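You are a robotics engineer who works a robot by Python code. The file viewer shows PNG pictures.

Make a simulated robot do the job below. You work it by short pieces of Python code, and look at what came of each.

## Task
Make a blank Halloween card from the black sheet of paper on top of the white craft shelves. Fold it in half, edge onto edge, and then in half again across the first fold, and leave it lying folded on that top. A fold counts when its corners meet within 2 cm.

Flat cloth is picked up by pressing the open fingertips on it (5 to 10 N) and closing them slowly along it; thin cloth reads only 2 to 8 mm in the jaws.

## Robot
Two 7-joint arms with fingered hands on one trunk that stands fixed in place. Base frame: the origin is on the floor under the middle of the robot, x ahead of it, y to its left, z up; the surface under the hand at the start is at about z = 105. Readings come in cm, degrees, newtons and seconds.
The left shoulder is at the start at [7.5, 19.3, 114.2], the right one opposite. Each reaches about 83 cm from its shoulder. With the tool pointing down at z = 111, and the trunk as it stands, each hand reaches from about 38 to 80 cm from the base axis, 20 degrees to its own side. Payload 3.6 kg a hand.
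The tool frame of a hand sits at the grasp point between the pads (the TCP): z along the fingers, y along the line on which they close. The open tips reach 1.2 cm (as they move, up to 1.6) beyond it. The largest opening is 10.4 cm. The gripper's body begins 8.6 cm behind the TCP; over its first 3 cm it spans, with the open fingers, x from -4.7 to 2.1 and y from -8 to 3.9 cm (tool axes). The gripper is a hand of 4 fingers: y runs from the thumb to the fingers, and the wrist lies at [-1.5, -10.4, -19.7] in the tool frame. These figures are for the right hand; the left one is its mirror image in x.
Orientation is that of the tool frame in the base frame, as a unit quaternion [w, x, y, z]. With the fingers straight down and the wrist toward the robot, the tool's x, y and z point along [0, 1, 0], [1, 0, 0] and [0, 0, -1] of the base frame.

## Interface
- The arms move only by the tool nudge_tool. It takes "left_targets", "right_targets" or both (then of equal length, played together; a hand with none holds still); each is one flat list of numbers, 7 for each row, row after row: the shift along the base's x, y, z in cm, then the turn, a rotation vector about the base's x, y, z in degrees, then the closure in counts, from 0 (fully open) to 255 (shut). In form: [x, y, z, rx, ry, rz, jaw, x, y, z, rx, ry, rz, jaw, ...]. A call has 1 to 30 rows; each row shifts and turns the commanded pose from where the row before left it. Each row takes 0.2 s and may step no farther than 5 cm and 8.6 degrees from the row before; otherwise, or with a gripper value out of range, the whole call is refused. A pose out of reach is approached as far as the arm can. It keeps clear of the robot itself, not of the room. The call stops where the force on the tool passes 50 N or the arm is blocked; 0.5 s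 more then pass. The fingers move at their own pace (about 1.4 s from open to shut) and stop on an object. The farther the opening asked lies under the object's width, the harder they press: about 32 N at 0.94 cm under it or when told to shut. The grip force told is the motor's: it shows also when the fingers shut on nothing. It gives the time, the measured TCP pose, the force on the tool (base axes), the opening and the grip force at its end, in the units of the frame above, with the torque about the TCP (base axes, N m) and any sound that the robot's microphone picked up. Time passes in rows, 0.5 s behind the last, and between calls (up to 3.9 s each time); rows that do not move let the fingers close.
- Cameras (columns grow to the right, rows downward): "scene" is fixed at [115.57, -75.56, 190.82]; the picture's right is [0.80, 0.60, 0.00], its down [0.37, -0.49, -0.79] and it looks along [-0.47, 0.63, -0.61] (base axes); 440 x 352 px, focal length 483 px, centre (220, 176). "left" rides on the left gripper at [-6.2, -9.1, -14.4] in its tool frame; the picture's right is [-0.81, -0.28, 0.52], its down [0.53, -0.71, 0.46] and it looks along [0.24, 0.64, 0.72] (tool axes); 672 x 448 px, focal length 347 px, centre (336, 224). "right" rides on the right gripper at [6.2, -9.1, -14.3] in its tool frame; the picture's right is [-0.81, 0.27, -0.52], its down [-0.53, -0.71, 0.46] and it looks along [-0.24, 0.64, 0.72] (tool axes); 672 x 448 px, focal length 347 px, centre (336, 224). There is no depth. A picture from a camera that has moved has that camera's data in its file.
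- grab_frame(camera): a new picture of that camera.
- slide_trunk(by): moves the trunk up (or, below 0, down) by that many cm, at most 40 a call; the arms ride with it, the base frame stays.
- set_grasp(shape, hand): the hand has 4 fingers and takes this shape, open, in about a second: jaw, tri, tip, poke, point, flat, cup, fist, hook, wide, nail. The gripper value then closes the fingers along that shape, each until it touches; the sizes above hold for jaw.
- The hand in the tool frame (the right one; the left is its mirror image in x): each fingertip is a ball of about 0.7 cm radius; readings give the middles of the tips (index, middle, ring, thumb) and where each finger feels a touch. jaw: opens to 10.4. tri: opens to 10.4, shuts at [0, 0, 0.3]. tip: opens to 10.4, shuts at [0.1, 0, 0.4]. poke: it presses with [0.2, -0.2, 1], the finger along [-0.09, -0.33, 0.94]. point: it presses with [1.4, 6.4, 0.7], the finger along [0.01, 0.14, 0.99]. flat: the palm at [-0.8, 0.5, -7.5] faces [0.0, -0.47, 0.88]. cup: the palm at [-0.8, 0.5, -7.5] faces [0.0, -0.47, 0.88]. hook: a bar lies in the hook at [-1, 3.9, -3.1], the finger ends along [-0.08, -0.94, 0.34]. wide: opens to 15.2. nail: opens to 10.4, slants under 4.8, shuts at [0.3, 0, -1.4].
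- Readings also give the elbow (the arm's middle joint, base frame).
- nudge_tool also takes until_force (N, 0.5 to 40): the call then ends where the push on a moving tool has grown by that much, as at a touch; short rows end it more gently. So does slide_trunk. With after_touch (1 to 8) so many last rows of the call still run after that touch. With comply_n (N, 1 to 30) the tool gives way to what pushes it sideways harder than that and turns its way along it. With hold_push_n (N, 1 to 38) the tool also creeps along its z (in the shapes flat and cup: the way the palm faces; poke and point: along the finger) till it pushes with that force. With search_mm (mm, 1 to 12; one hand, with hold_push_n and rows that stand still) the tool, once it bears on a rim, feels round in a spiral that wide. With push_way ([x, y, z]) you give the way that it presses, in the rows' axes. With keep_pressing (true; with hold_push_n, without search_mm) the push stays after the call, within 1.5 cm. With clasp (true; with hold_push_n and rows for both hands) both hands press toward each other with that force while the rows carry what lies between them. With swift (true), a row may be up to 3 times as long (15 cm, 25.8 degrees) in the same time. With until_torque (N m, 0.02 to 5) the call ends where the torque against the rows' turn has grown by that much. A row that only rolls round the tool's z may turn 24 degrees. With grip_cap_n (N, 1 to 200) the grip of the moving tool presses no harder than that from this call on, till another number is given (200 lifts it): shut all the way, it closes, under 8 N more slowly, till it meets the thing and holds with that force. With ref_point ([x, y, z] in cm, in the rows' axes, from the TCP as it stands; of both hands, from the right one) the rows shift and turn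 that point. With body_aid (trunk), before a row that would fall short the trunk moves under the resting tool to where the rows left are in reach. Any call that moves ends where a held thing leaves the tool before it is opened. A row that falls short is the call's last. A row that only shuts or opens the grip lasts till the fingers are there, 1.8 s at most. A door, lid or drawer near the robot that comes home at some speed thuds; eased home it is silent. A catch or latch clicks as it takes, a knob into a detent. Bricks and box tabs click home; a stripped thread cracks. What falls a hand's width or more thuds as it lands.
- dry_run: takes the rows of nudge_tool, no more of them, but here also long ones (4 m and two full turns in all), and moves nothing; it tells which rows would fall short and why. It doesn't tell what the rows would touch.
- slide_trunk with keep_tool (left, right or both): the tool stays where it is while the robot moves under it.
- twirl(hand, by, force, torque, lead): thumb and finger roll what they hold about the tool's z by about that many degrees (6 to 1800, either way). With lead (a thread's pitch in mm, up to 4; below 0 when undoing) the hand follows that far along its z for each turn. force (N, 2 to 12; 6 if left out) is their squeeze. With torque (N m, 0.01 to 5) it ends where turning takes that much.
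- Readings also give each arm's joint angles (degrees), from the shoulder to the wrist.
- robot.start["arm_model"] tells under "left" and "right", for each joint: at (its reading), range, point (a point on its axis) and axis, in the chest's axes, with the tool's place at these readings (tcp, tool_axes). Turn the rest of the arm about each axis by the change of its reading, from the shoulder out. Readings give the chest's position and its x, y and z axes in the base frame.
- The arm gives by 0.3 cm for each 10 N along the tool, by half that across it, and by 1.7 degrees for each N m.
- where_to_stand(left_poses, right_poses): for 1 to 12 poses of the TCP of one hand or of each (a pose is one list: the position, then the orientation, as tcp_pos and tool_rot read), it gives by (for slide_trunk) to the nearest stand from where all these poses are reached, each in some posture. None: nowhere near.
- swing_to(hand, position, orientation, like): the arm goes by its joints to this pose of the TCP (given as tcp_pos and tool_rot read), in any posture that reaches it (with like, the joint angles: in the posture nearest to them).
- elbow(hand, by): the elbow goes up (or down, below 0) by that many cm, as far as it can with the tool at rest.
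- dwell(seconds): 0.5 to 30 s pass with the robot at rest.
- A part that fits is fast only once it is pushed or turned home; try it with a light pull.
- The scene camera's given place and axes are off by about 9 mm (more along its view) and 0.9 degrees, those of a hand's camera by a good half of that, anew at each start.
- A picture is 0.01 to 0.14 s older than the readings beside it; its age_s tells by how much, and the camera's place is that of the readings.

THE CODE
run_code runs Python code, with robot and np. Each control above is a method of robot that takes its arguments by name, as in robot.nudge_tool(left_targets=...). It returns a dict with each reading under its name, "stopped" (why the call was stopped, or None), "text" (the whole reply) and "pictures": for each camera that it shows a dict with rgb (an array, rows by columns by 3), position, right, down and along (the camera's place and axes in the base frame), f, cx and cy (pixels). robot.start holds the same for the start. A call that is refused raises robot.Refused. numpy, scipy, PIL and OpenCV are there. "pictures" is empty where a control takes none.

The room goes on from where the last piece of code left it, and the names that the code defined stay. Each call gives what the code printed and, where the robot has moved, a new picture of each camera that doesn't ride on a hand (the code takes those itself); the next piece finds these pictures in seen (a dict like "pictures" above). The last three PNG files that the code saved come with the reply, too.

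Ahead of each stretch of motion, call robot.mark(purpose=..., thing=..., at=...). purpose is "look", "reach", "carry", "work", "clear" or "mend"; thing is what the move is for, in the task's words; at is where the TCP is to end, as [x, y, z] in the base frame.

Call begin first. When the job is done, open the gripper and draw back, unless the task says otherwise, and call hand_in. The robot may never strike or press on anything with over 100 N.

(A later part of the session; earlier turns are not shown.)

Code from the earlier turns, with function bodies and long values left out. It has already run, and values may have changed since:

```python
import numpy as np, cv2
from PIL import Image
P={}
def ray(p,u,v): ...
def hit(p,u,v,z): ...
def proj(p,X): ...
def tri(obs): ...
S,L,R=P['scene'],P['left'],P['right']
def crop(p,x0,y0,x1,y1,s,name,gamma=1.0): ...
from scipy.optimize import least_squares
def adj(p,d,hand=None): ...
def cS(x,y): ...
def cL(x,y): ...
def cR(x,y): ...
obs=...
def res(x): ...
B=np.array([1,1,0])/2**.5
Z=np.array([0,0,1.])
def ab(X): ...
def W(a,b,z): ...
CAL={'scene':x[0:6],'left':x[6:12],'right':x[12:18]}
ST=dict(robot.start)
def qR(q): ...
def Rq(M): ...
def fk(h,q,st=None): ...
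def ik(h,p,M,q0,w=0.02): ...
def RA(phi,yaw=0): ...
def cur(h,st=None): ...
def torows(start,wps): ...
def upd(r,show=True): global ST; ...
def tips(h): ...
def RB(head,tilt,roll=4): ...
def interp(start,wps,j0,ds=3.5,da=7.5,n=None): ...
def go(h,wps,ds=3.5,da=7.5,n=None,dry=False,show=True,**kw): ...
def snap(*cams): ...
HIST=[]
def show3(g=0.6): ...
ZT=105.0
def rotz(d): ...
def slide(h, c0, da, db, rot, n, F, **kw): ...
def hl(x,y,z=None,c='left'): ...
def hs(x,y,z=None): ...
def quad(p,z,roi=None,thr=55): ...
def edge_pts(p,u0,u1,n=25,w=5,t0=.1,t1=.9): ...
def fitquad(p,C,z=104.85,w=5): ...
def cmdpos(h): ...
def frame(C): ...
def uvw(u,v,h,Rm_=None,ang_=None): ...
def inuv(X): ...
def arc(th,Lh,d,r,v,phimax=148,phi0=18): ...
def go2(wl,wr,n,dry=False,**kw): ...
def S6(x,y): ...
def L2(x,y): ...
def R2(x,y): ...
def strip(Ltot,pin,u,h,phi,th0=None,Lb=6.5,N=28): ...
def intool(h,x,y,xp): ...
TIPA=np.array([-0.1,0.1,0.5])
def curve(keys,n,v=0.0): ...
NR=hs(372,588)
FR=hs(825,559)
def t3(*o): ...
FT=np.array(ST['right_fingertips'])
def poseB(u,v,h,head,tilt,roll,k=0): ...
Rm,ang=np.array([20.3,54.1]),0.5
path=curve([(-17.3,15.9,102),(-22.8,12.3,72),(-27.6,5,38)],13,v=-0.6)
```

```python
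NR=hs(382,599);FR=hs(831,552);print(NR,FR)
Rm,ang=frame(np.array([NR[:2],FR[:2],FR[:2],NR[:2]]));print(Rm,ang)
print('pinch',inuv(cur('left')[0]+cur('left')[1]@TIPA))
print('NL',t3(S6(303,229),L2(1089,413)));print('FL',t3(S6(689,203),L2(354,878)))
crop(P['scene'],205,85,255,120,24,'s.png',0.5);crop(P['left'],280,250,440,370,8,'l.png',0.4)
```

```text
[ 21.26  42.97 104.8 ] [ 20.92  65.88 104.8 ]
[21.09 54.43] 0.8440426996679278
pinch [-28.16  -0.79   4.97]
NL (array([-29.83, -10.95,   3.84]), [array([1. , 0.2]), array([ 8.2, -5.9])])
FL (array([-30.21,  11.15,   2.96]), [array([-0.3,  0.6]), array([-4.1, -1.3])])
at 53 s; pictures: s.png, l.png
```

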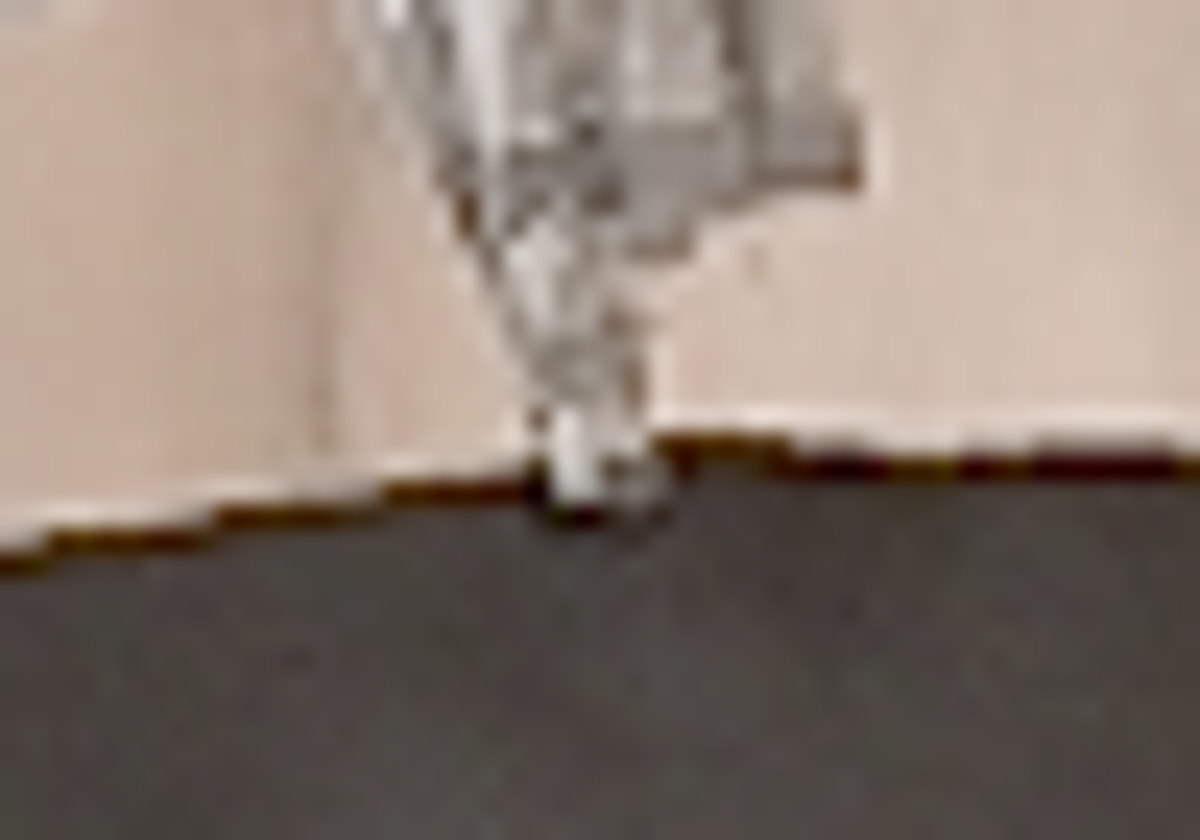

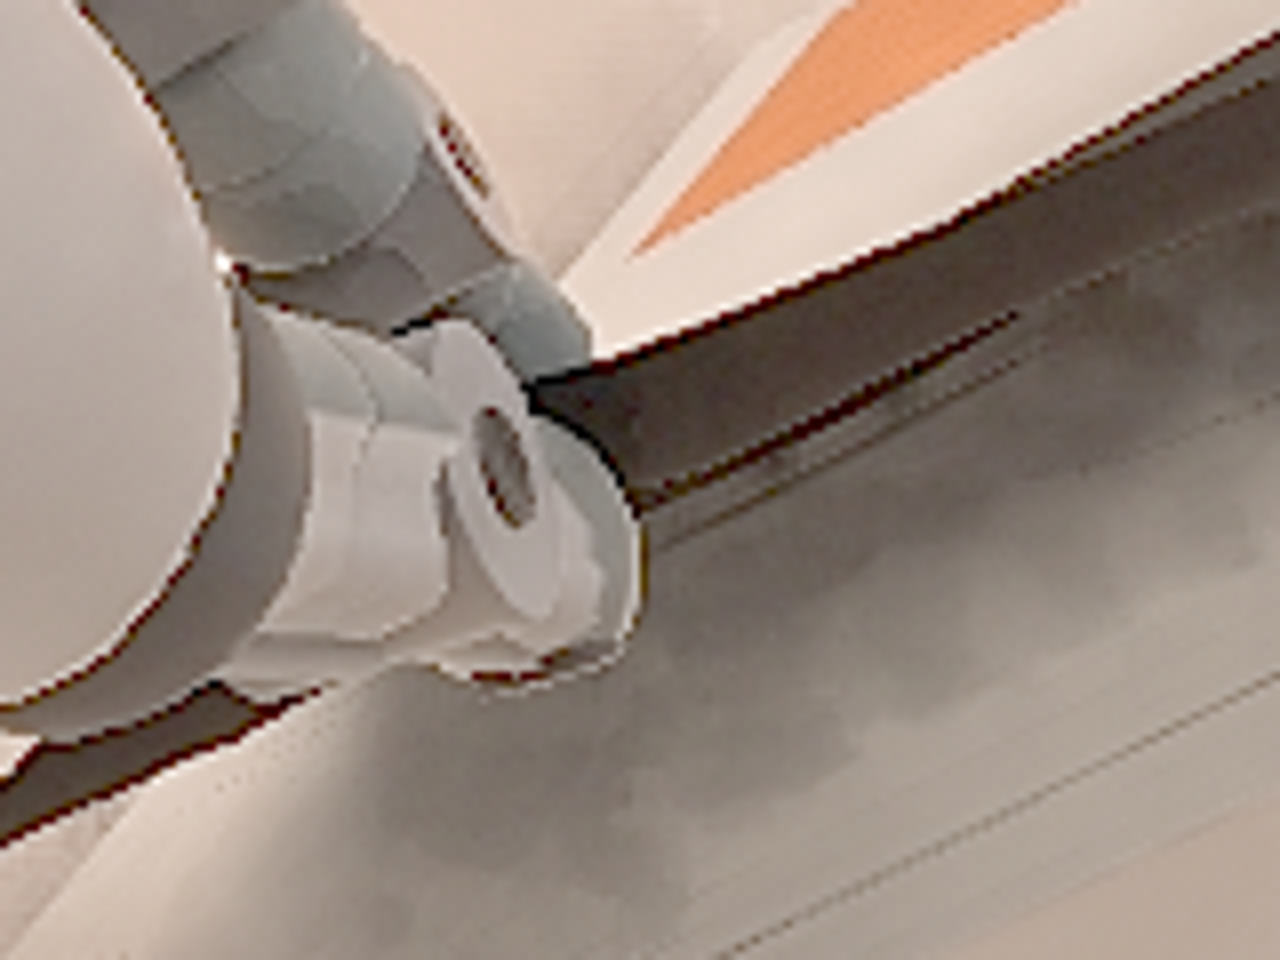

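```python
FT=np.array(ST['right_fingertips'])
p,M=poseB(-13.7,3.5,0.7,22,11,-7)
print([inuv(p+M@t) for t in FT])
p0,M0=cur('right')
robot.mark(purpose='work',thing='black sheet of paper',at=list(p))
pm,Mm=poseB(-9.5,-4,5.0,19,16,0)
r=go('right',[(p0+2*Z,M0,0),(pm,Mm,0),(p+3.3*Z,M,0),(p+1.2*Z,M,0)],n=[2,3,3,3])
r=go('right',[(p-0.8*Z,M,0)],ds=0.25,until_force=5)
print(ST.get('right_touch'),[inuv(W(*t)) for t in tips('right')]);show3(0.5)
```

```text
[array([-13.7,   3.5,   0.7]), array([-12.18,   5.45,   0.77]), array([-9.75,  5.24,  1.25]), array([-14.81,  -1.8 ,   1.27])]
t 55.5 stopped: None
left abz [ -7.5   53.37 110.2 ] F [-0.14  0.   -0.2 ] gap 0.0 grip 3.9 q [150.5, 126.7, -99.2, 104.4, 157.1, -69.1, -69.1]
right abz [ 12.32  50.64 102.  ] F [0.14 0.71 0.2 ] gap 9.61 grip 0.0 q [121.7, -0.8, -84.4, 95.7, -122.6, 52.7, -144.0]
t 58.0 stopped: stopped in row 9 (right hand): the force on the tool changed by as much as was asked; the commanded pose now lies on the row's line, as far along as the tool got
left abz [ -7.5   53.34 110.21] F [-0.85  0.14 -0.7 ] gap 0.0 grip 4.0 q [150.5, 126.7, -99.3, 104.4, 157.1, -69.0, -69.1]
right abz [ 12.28  50.63 100.5 ] F [-0.14  1.13  3.3 ] gap 9.61 grip 0.1 q [119.3, 0.1, -85.4, 97.2, -126.8, 50.9, -142.0]
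[None, [-1.24, 10.56, -1.36], [-3.29, 9.7, -1.84], None] [array([-13.7 ,   3.44,   0.67]), array([-11.93,   5.28,   0.66]), array([-9.59,  5.02,  0.59]), array([-14.81,  -1.86,   1.19])]
at 58 s; pictures: scene, s.png, l.png, r.png
```

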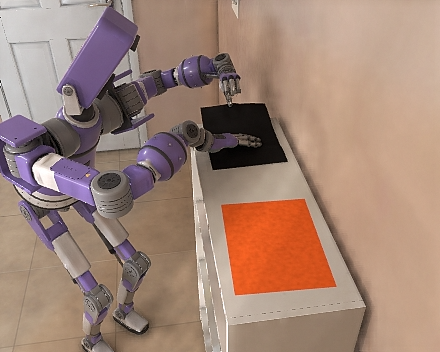

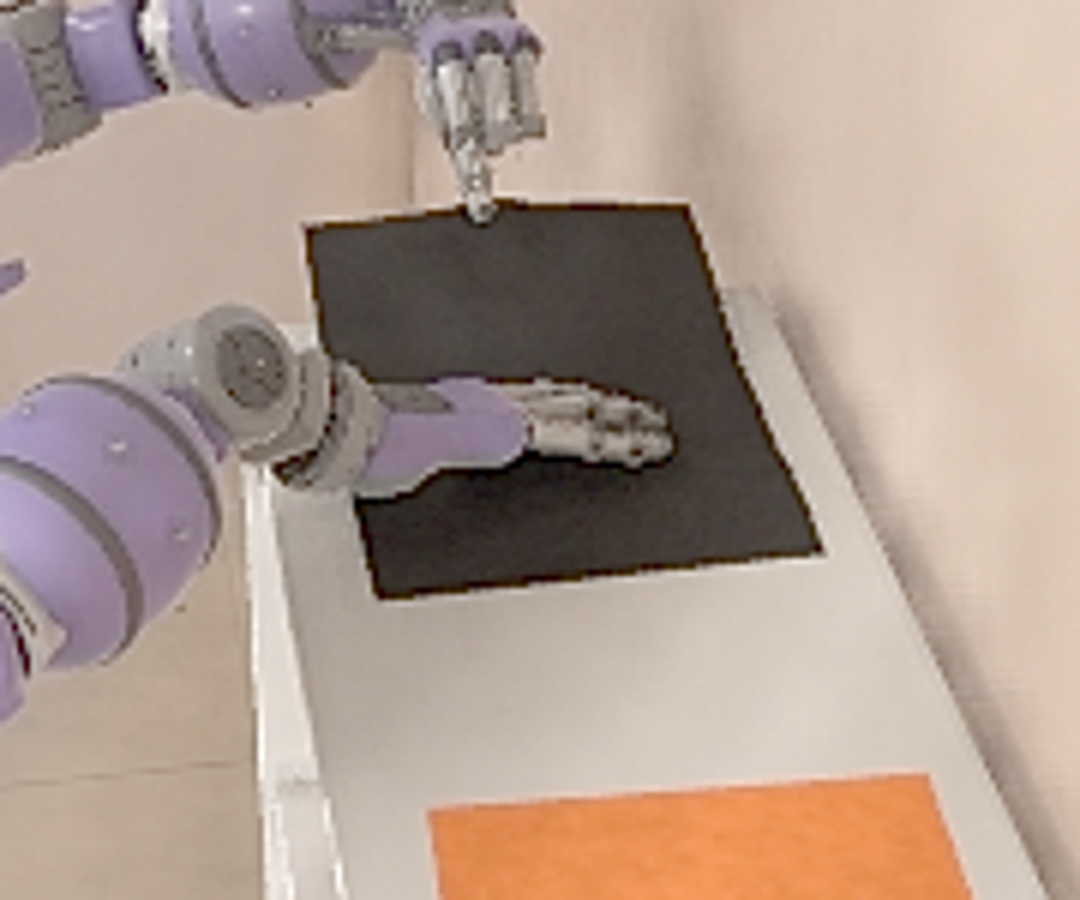

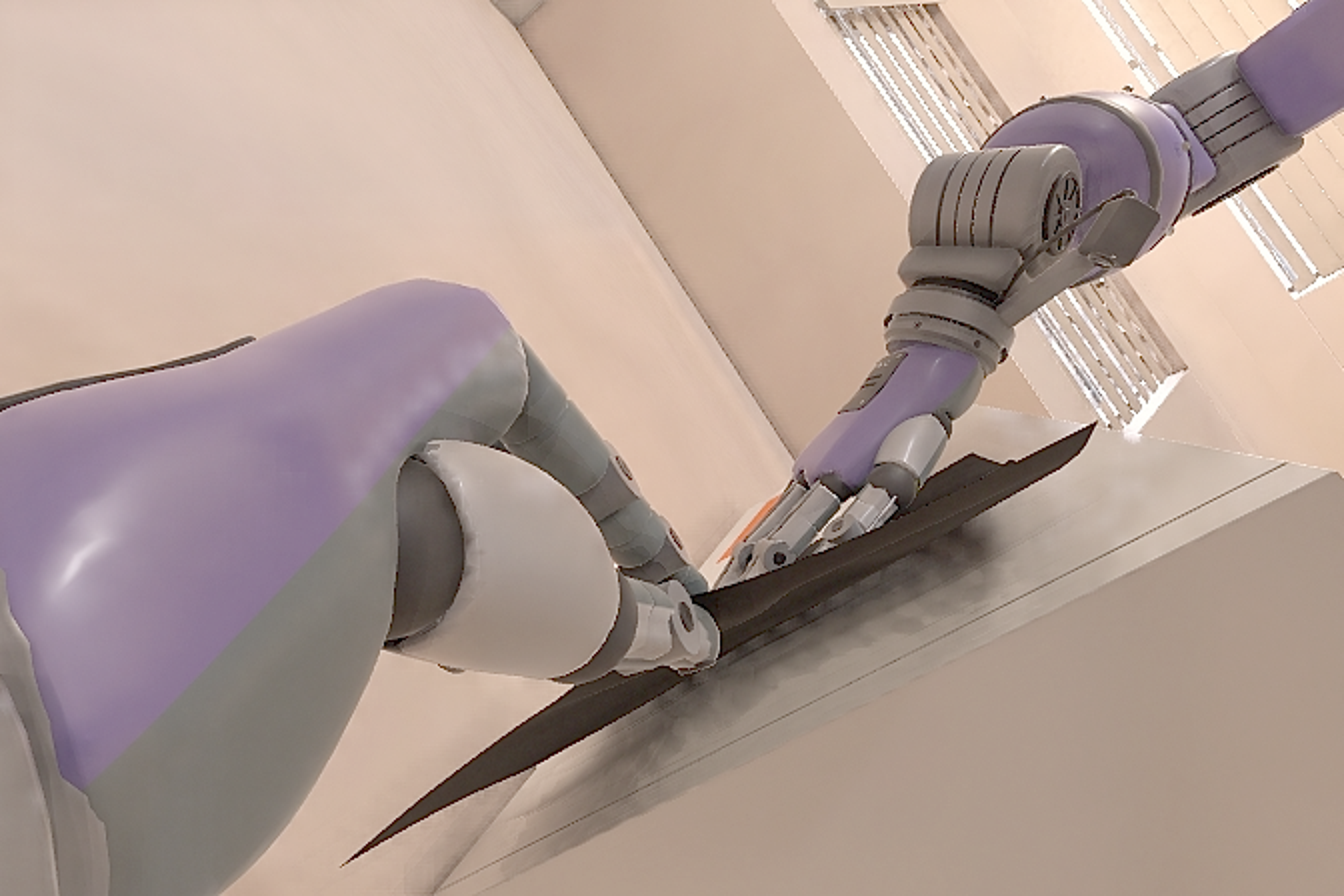

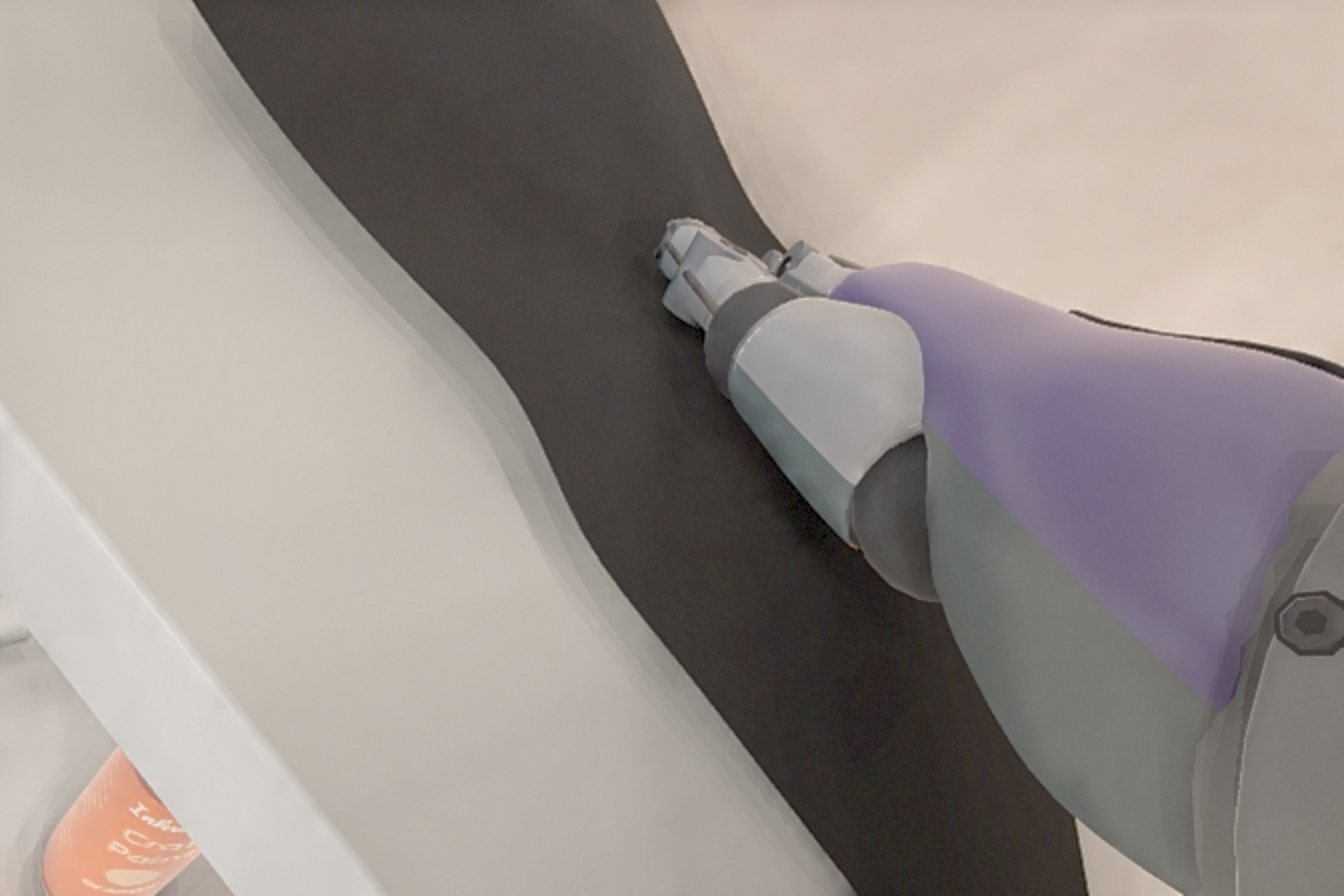

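```python
NR=hs(378,601);FR=hs(825,552);print(NR,FR)
Rm,ang=frame(np.array([NR[:2],FR[:2],FR[:2],NR[:2]]));print(Rm,ang)
q0=inuv(cur('left')[0]+cur('left')[1]@TIPA);print('pinch',q0,[inuv(W(*t)) for t in tips('right')])
path=curve([(q0[0],q0[2],38),(-24.7,10.0,58),(-20.5,12.9,80),(-15.7,13.9,102),(-11.5,13.0,122)],20,v=-0.6)
pr,Mr=cur('right')
robot.mark(purpose='work',thing='black sheet of paper',at=list(path[-1][0]))
r=go2(path,[(pr-0.1*Z,Mr,0)],([1]*len(path),[2]))
print(ST['left_fingertips']);show3(0.5)
```

```text
[ 21.39  42.76 104.8 ] [ 20.87  65.58 104.8 ]
[21.13 54.17] 1.2979884435796254
pinch [-28.18  -0.28   4.98] [array([-13.71,   3.81,   0.67]), array([-11.92,   5.63,   0.66]), array([-9.59,  5.36,  0.59]), array([-14.86,  -1.49,   1.19])]
t 62.8 stopped: None
left abz [  9.98  53.51 118.43] F [ 0.35 -0.49  0.7 ] gap 0.0 grip 3.6 q [152.6, 52.9, -87.2, 82.2, 108.0, -115.5, -8.5]
right abz [ 12.38  50.79 100.42] F [0.35 0.78 3.9 ] gap 0.0 grip 0.1 q [119.4, 0.0, -85.4, 97.1, -126.8, 50.9, -142.1]
[[-0.15, 0.48, 0.56], [0.79, -0.42, -5.48], [2.48, -0.62, -6.22], [0.1, -0.58, 0.42]]
at 63 s; pictures: scene, s.png, l.png, r.png
```

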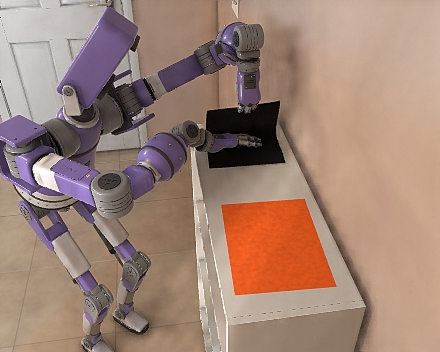

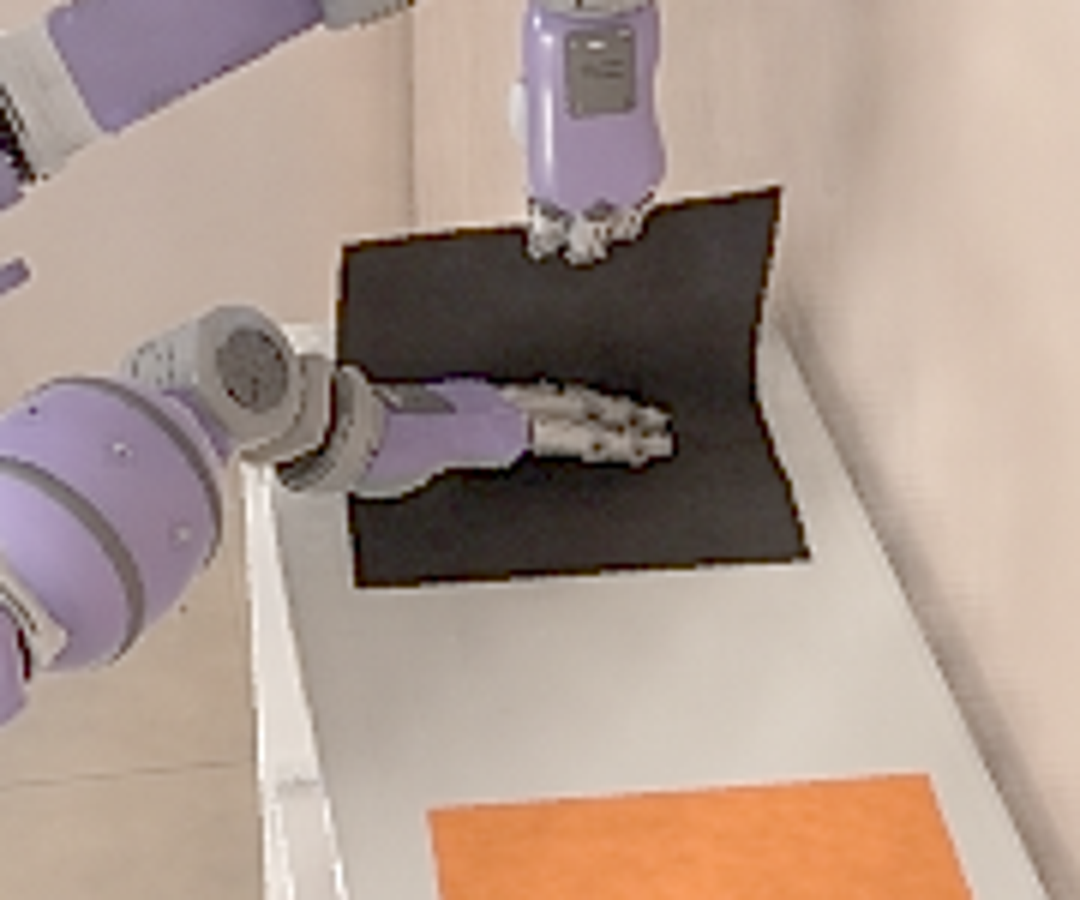

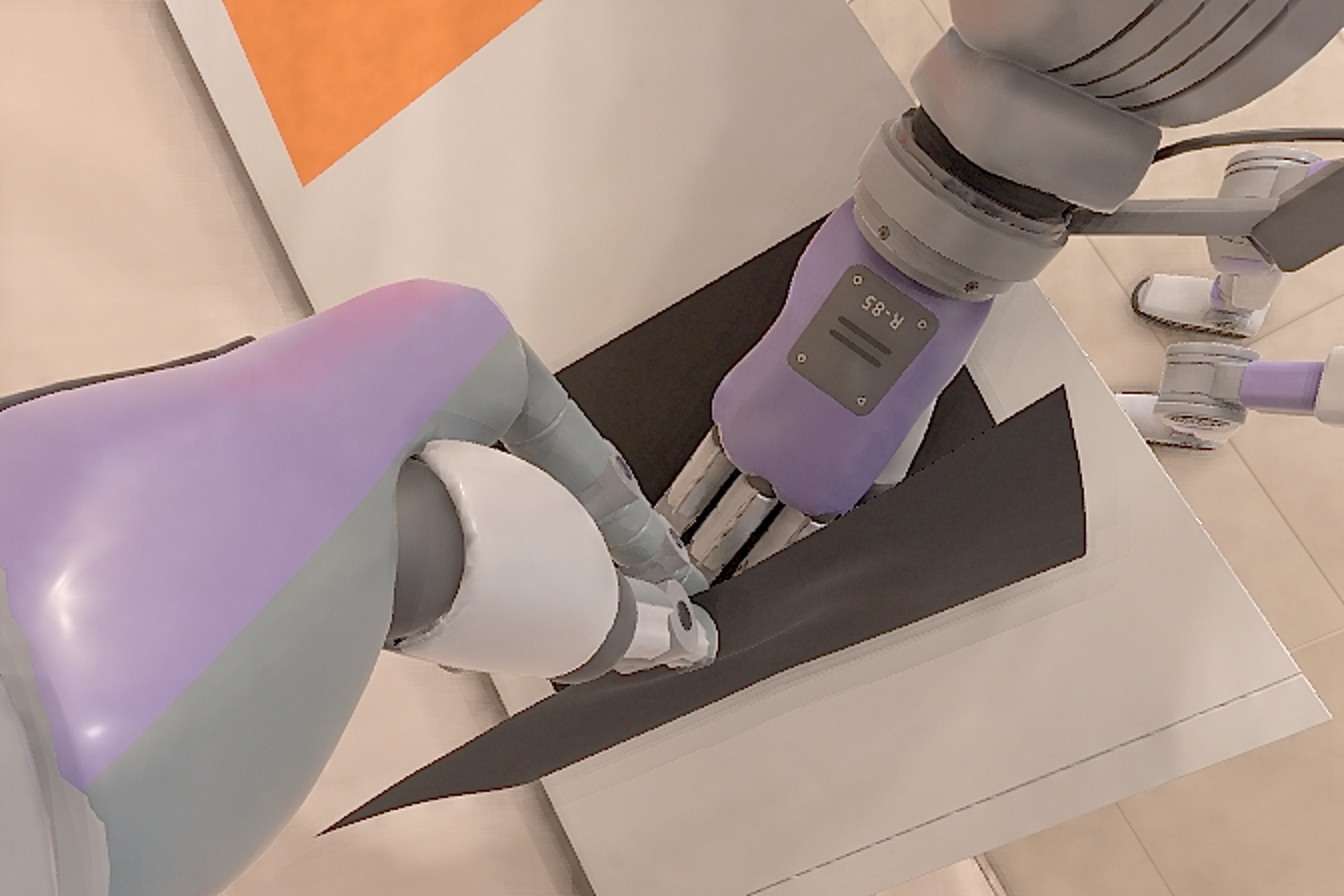

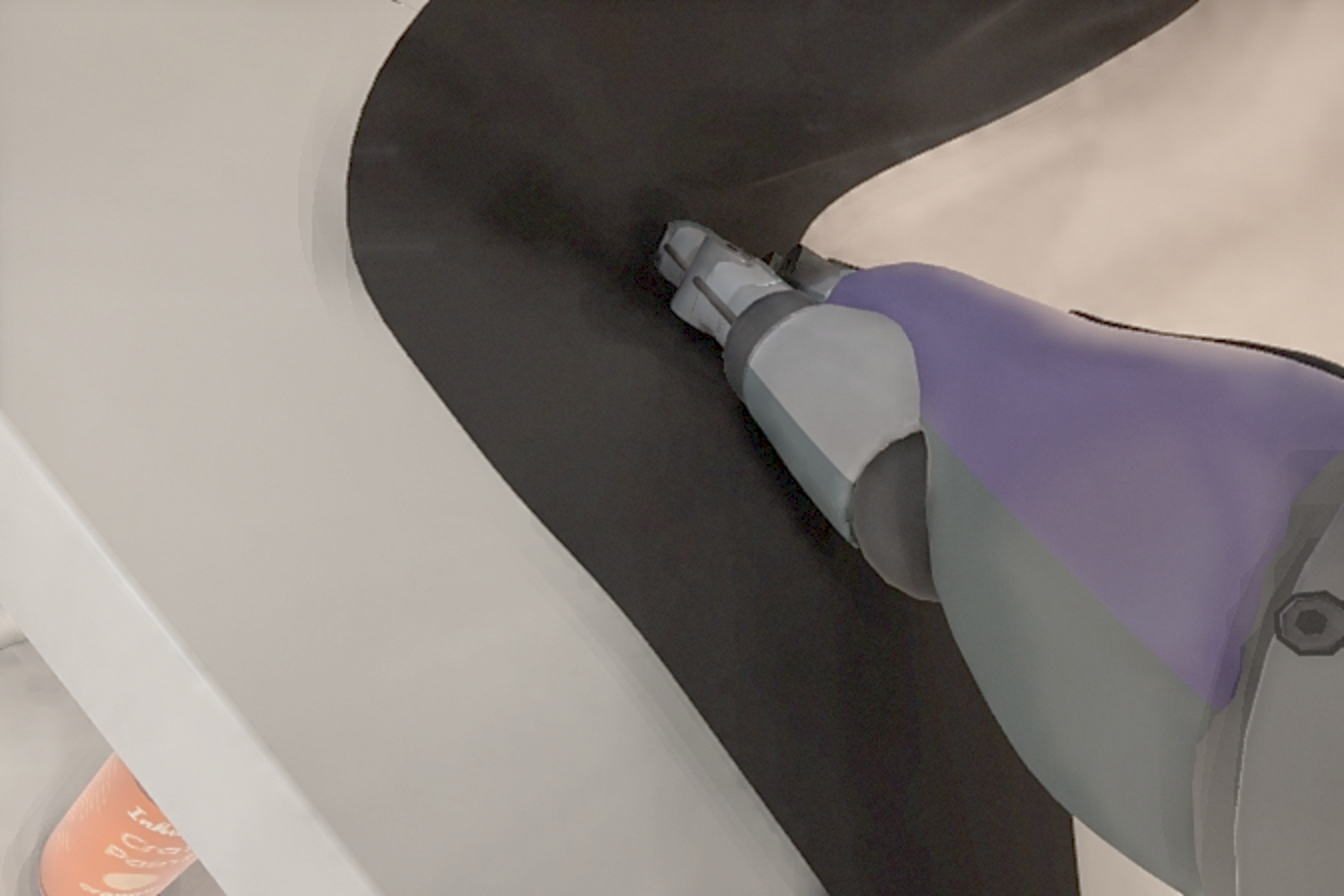

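```python
NR=hs(355,588);FR=hs(811,561);print(NR,FR)
Rm,ang=frame(np.array([NR[:2],FR[:2],FR[:2],NR[:2]]));print(Rm,ang)
q0=inuv(cur('left')[0]+cur('left')[1]@TIPA);print('pinch',q0,[inuv(W(*t)) for t in tips('right')])
print('NL',t3(S6(342,245),L2(1064,386)));print('FL',t3(S6(781,186),L2(317,835)))
for uv in [(1085,553),(800,670),(540,780)]: print('bend silhouette',inuv(hit(P['left'],uv[0]/2,uv[1]/2,ZT+2)))
print('right edge by left cam',[inuv(hit(P['left'],x/2,y/2,ZT-.1)) for x,y in [(555,375),(830,215)]],'near edge',[inuv(hit(P['left'],x/2,y/2,ZT-.1)) for x,y in [(966,366),(997,425)]])
print('near edge by right cam',[inuv(hit(P['right'],x/2,y/2,ZT-.1)) for x,y in [(830,895),(500,475),(385,325)]],'right edge',[inuv(hit(P['right'],x/2,y/2,ZT-.1)) for x,y in [(1075,820),(1080,895)]])
print('near edge profile');
for x,y in [(385,325),(350,250),(348,170),(380,70),(430,0)]:
    o,d=ray(P['right'],x/2,y/2);o2=inuv(o);d2=inuv(o+d)-o2;print(o2+d2*(-11.45-o2[1])/d2[1])
```

```text
[ 20.14  41.78 104.8 ] [ 21.51  64.69 104.8 ]
[20.83 53.23] -3.411957535310358
pinch [-11.02  -0.49  12.95] [array([-13.6 ,   3.91,   0.54]), array([-12.02,   5.85,   0.64]), array([-9.68,  5.76,  0.78]), array([-14.34,  -1.58,   1.11])]
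NL (array([-10.94, -10.87,  12.93]), [array([0.6, 0.2]), array([ 5.1, -1.4])])
FL (array([-13.05,  11.67,  14.27]), [array([ 0.8, -1.1]), array([ 6.7, -6.2])])
bend silhouette [-16.83 -11.09   2.  ]
bend silhouette [-16.81   0.34   2.  ]
bend silhouette [-16.92  13.45   2.  ]
right edge by left cam [array([-0.19,  5.36, -0.1 ]), array([-0.32, -9.21, -0.1 ])] near edge [array([ -8.75, -11.  ,  -0.1 ]), array([-11.43, -10.93,  -0.1 ])]
near edge by right cam [array([ -4.82, -11.12,  -0.1 ]), array([-11.33, -11.27,  -0.1 ]), array([-13.85, -11.29,  -0.1 ])] right edge [array([ 0.75, -3.12, -0.1 ]), array([ 0.54, -5.38, -0.1 ])]
near edge profile
[-13.74 -11.45   0.03]
[-14.75 -11.45   0.32]
[-15.37 -11.45   1.05]
[-15.68 -11.45   2.25]
[-15.57 -11.45   3.26]
at 63 s; pictures: none, as the robot has not moved
```

```python
def fr(c,t):
    return [h for h in HIST if h[0]==c and abs(h[2]['time']-t)<0.06][-1][1]
print(sorted(set((h[0],h[2]['time']) for h in HIST)))
OB=[]
for n,l in obs.items():
    if n[0] in 'ot':
        for c,uv in l: OB.append(({'s':'scene','l':'left','r':'right'}[c],{'s':S,'l':L,'r':R}[c],n,uv))
    else:
        for c,uv in l: OB.append(({'s':'scene','l':'left','r':'right'}[c],{'s':S,'l':L,'r':R}[c],'b'+n,uv))
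OB.append(('scene',S,'oNR',(706/3,885/3)))
def add(c,t,d):
    for n,uv in d.items(): OB.append((c,fr(c,t),n,(uv[0]/2,uv[1]/2)))
add('left',62.8,dict(oFL=(304,187),tNL=(1332,718),sN=(1301,675)))
add('left',48.9,dict(oFL=(482,242),oNL=(761,63),tNL=(1307,723),sN=(1268,673)))
add('left',31.5,dict(oFL=(646,427),oNL=(882,286),oNR=(836,196),oFR=(669,300)))
add('left',28.0,dict(oFL=(344,186),tNL=(1334,770),sN=(1305,724)))
add('left',52.5,dict(tNL=(1338,473),sN=(1284,463),oNR=(923,412)))
add('left',16.6,dict(tNL=(1199,358),tFL=(362,833)))
add('left',10.4,dict(tNL=(1132,720),sN=(1137,683)))
add('right',48.9,dict(tNL=(156,28),sN=(204,62),tFL=(635,3)))
add('right',37.1,dict(tNL=(156,30),sN=(204,59)))
nm=sorted(set(o[2] for o in OB));cs=['scene','left','right']
def res2(x,pr=True):
    r=[]
    for c,p,n,uv in OB:
        i=nm.index(n);k=cs.index(c);X=[x[19+2*i],x[20+2*i],x[18]]
        pp=adj(p,x[6*k:6*k+6]);dist=np.linalg.norm(X-pp['position'])
        r+=list((proj(pp,X)-uv)/(0.5 if c=='scene' else np.hypot(0.6,0.08*347/dist)))
    r+=list(x[0:3]/[.5,.5,.8])+list(x[3:6]/.55)+list(x[6:18]/.35)+[(x[18]-104.9)/0.1]
    return np.array(r)
x0=np.r_[np.zeros(18),104.9,np.concatenate([hit(*[(o[1],*o[3]) for o in OB if o[2]==n][0],104.9)[:2] for n in nm])]
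s2=least_squares(res2,x0,loss='soft_l1');x=s2.x;print(x[:19],s2.cost)
for i,n in enumerate(nm): print(n,ab([x[19+2*i],x[20+2*i],x[18]]))
print(res2(x)[:2*len(OB)].reshape(-1,2).round(1).tolist())
```

```text
[('left', 5.8), ('left', 7.6), ('left', 10.4), ('left', 11.6), ('left', 15.2), ('left', 16.6), ('left', 20.9), ('left', 24.0), ('left', 28.0), ('left', 31.5), ('left', 37.1), ('left', 44.1), ('left', 48.9), ('left', 52.5), ('left', 58.0), ('left', 62.8), ('right', 5.8), ('right', 7.6), ('right', 10.4), ('right', 15.2), ('right', 24.0), ('right', 28.0), ('right', 31.5), ('right', 37.1), ('right', 44.1), ('right', 48.9), ('right', 52.5), ('right', 58.0), ('right', 62.8), ('scene', 5.8), ('scene', 7.6), ('scene', 10.4), ('scene', 11.6), ('scene', 15.2), ('scene', 20.9), ('scene', 24.0), ('scene', 28.0), ('scene', 31.5), ('scene', 37.1), ('scene', 44.1), ('scene', 48.9), ('scene', 52.5), ('scene', 58.0), ('scene', 62.8)]
[  0.17  -0.13   0.21   0.26   0.07   0.42  -0.34  -0.56   0.34  -0.09
   0.06  -0.15   0.19  -0.25   0.53   0.47   0.09   0.53 104.92] 30.932787190581912
bFL [ -0.45  65.16 104.92]
bFR [ 30.02  66.03 104.92]
bNL [  0.24  42.19 104.92]
bNR [ 30.8   43.19 104.92]
oFL [ 38.66  66.3  104.92]
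oFR [ 69.06  64.58 104.92]
oNL [ 37.4   43.46 104.92]
oNR [ 67.74  41.77 104.92]
sN [ -3.18  39.27 104.92]
tFL [ -4.91  69.19 104.92]
tFR [ 75.1   69.08 104.92]
tNL [ -4.92  39.2  104.92]
[[0.5, 0.3], [0.2, 0.1], [0.4, 0.1], [0.2, 0.2], [-0.2, 0.8], [0.7, -0.3], [-0.5, -0.7], [1.1, 0.0], [0.3, -0.2], [-0.2, 0.2], [0.2, -0.6], [-0.2, -0.3], [0.0, -0.1], [-0.2, 0.6], [-0.2, 0.1], [-0.2, -0.5], [0.2, 0.2], [-0.1, 0.1], [-2.8, -0.4], [0.4, 0.5], [-0.3, -0.3], [-0.7, 0.1], [0.0, -0.3], [0.6, -0.2], [-0.4, -0.2], [-0.6, -0.6], [-1.0, -1.0], [-1.9, -1.5], [1.4, 0.0], [1.5, -0.3], [2.7, 0.1], [3.5, 0.2], [-0.7, 0.8], [-0.6, -0.1], [-2.1, -0.5], [1.7, 3.2], [0.7, -0.1], [-0.1, 0.8], [-1.3, 0.6], [-0.9, -1.1], [0.8, 0.0], [-0.4, -1.2], [-0.9, -0.2], [0.5, 0.6], [-0.0, 0.4], [0.1, 0.7], [-0.6, 0.2], [-0.4, -0.5], [-0.1, 0.3], [1.0, -0.2], [1.0, 1.2]]
at 63 s; pictures: none, as the robot has not moved
```

```python
CAL2={c:x[6*k:6*k+6].copy() for k,c in enumerate(cs)}
def frs(c,t): return [h for h in HIST if h[0]==c and abs(h[2]['time']-t)<0.06][-1]
def over(c,t,hand,half,s):
    _,p,st=frs(c,t);pp,MM=cur(hand,st);X=[pp+MM@np.array(f) for f in st[hand+'_fingertips']]
    c0=proj(adj(p,CAL2[c]),X[1] if hand=='right' else X[0]).astype(int);x0,y0=max(0,c0[0]-half),max(0,c0[1]-half)
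    a=np.zeros((2*half,2*half,3),np.uint8);b=p['rgb'][y0:y0+2*half,x0:x0+2*half];a[:b.shape[0],:b.shape[1]]=b
    a=cv2.resize(((a/255.)**.6*255).astype(np.uint8),None,fx=s,fy=s,interpolation=cv2.INTER_CUBIC)
    for cal,col in [(CAL,(255,0,0)),(CAL2,(0,255,0))]:
        q=adj(p,cal[c])
        for Xi in X:
            u=(proj(q,Xi)-[x0,y0])*s;rad=0.7*q['f']/((Xi-q['position'])@q['along'])*s
            cv2.circle(a,tuple(u.astype(int)),int(rad),col,1)
    return a
im=np.vstack([np.hstack([over('left',28.0,'right',40,6),over('left',48.9,'right',40,6),over('left',10.4,'right',40,6)]),
np.hstack([over('scene',48.9,'left',15,16),over('scene',48.9,'right',15,16),over('scene',52.5,'left',15,16)])])
Image.fromarray(im).save('o.png')
```

```text
at 63 s; pictures: o.png
```

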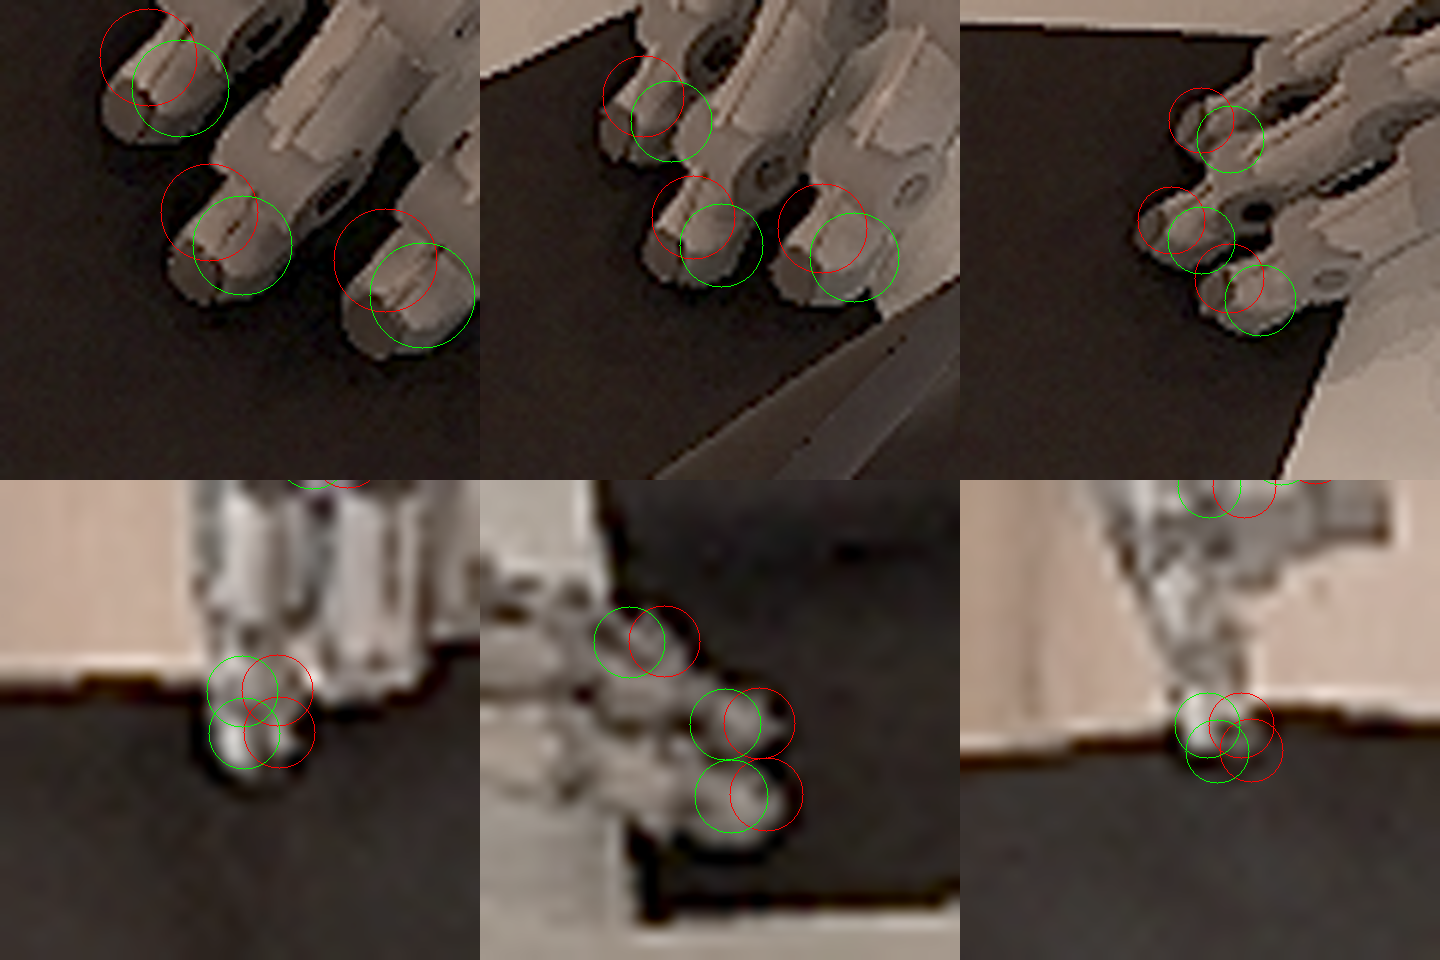

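```python
CAL={'scene':.65*CAL2['scene']+.35*CAL['scene'],'left':.85*CAL2['left']+.15*CAL['left'],'right':.85*CAL2['right']+.15*CAL['right']}
snap('scene','left','right')
def hs(x,y,z=None): return ab(hit(P['scene'],150+x/6,70+y/6,z or 104.95))
NR=hs(355,588);FR=hs(811,561)
Rm,ang=frame(np.array([NR[:2],FR[:2],FR[:2],NR[:2]]));print(Rm,ang)
print('pinch',inuv(cur('left')[0]+cur('left')[1]@TIPA));print('NL',t3(S6(342,245),L2(1064,386)));print('FL',t3(S6(781,186),L2(317,835)))
def energy(t,phi,Ltot,pin,Lb,N=28):
    ds=(Ltot-pin)/N;d=np.diff(np.r_[0,t,np.radians(phi)]);w=np.ones(N+1);w[0]=w[-1]=2
    return (.5*(w*d*d).sum()/ds+(np.cumsum(np.sin(t))*ds).sum()*ds/Lb**3)*Lb**3
for Lb in [4.5,6.5]:
  t0=None
  for u,h,phi in [(-11,13,122),(-6,10,145),(-2.5,6,150),(-1,4,150),(-1,1.5,150)]:
    t0,_,_=strip(29.5,2,u,h,phi,t0,Lb);E0=energy(t0,phi,29.5,2,Lb)
    Fu=(energy(strip(29.5,2,u+.2,h,phi,t0,Lb)[0],phi,29.5,2,Lb)-E0)/.2
    Fh=(energy(strip(29.5,2,u,h+.2,phi,t0,Lb)[0],phi,29.5,2,Lb)-E0)/.2
    print(Lb,u,h,'needed friction',round(Fu/(29.5-Fh),2))
```

```text
[21.06 53.61] -3.4336949219762922
pinch [-11.23  -0.88  12.95]
NL (array([-10.53, -10.94,  13.31]), [array([0.4, 0.1]), array([ 3.4, -1. ])])
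FL (array([-12.7 ,  11.45,  14.37]), [array([ 0.3, -0.5]), array([ 2.8, -2.6])])
4.5 -11 13 needed friction 0.2
4.5 -6 10 needed friction 0.16
4.5 -2.5 6 needed friction 0.09
4.5 -1 4 needed friction 0.04
4.5 -1 1.5 needed friction -0.02
6.5 -11 13 needed friction 0.26
6.5 -6 10 needed friction 0.17
6.5 -2.5 6 needed friction 0.05
6.5 -1 4 needed friction -0.01
6.5 -1 1.5 needed friction -0.1
at 66 s; pictures: none, as the robot has not moved
```

```python
FT=np.array(ST['right_fingertips'])
p0,M0=cur('right');back=-(rotz(20)@B)
pe,Me=poseB(-8.0,-15.5,2.2,16,16,-3)
wr=[(p0+0.5*Z+back*0.3,M0,0),(p0+0.6*Z+back*10,M0,0),(pe,Me,0)]
q0=inuv(cur('left')[0]+cur('left')[1]@TIPA)
path=curve([(q0[0],q0[2],122),(-7,10.8,138),(-3.6,7.5,146),(-1.8,4.8,148)],12,v=-1.1)
wl=[(*cur('left'),255)]*3+path
go2(wl,wr,([1]*len(wl),[2,4,5]),dry=True)
```

```text
15 every row is in reach
left fingertips at the last pose, as now bent (base frame): [[50.7, 23.5, 109.5], [54.6, 20.7, 113.4], [56.2, 21.4, 113.9], [50.6, 24.1, 110.5]]
right fingertips at the last pose, as now bent (base frame): [[35.7, 18.7, 106.9], [38.2, 18.3, 106.8], [39.3, 16.2, 106.7], [30.9, 16.5, 108.2]]
at 66 s; pictures: scene
```

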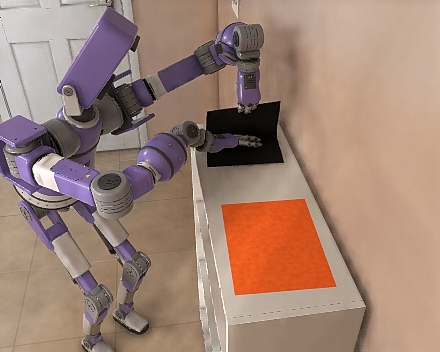

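```python
robot.mark(purpose='work',thing='black sheet of paper',at=list(path[-1][0]))
r=go2(wl,wr,([1]*len(wl),[2,4,5]))
print(ST['left_fingertips']);show3(0.5)
```

```text
t 69.3 stopped: None
left abz [ 19.51  52.74 110.15] F [ 0.42 -0.28 -0.7 ] gap 0.0 grip 3.6 q [147.2, 24.5, -112.1, 62.1, 110.5, -113.5, -16.5]
right abz [ 15.39  29.88 102.73] F [ 0.14 -0.71  0.5 ] gap 0.0 grip 0.0 q [124.2, 20.9, -78.4, 141.7, -122.4, 76.7, -113.8]
[[-0.15, 0.48, 0.56], [0.79, -0.42, -5.48], [2.48, -0.62, -6.22], [0.1, -0.58, 0.42]]
at 69 s; pictures: scene, s.png, l.png, r.png
```

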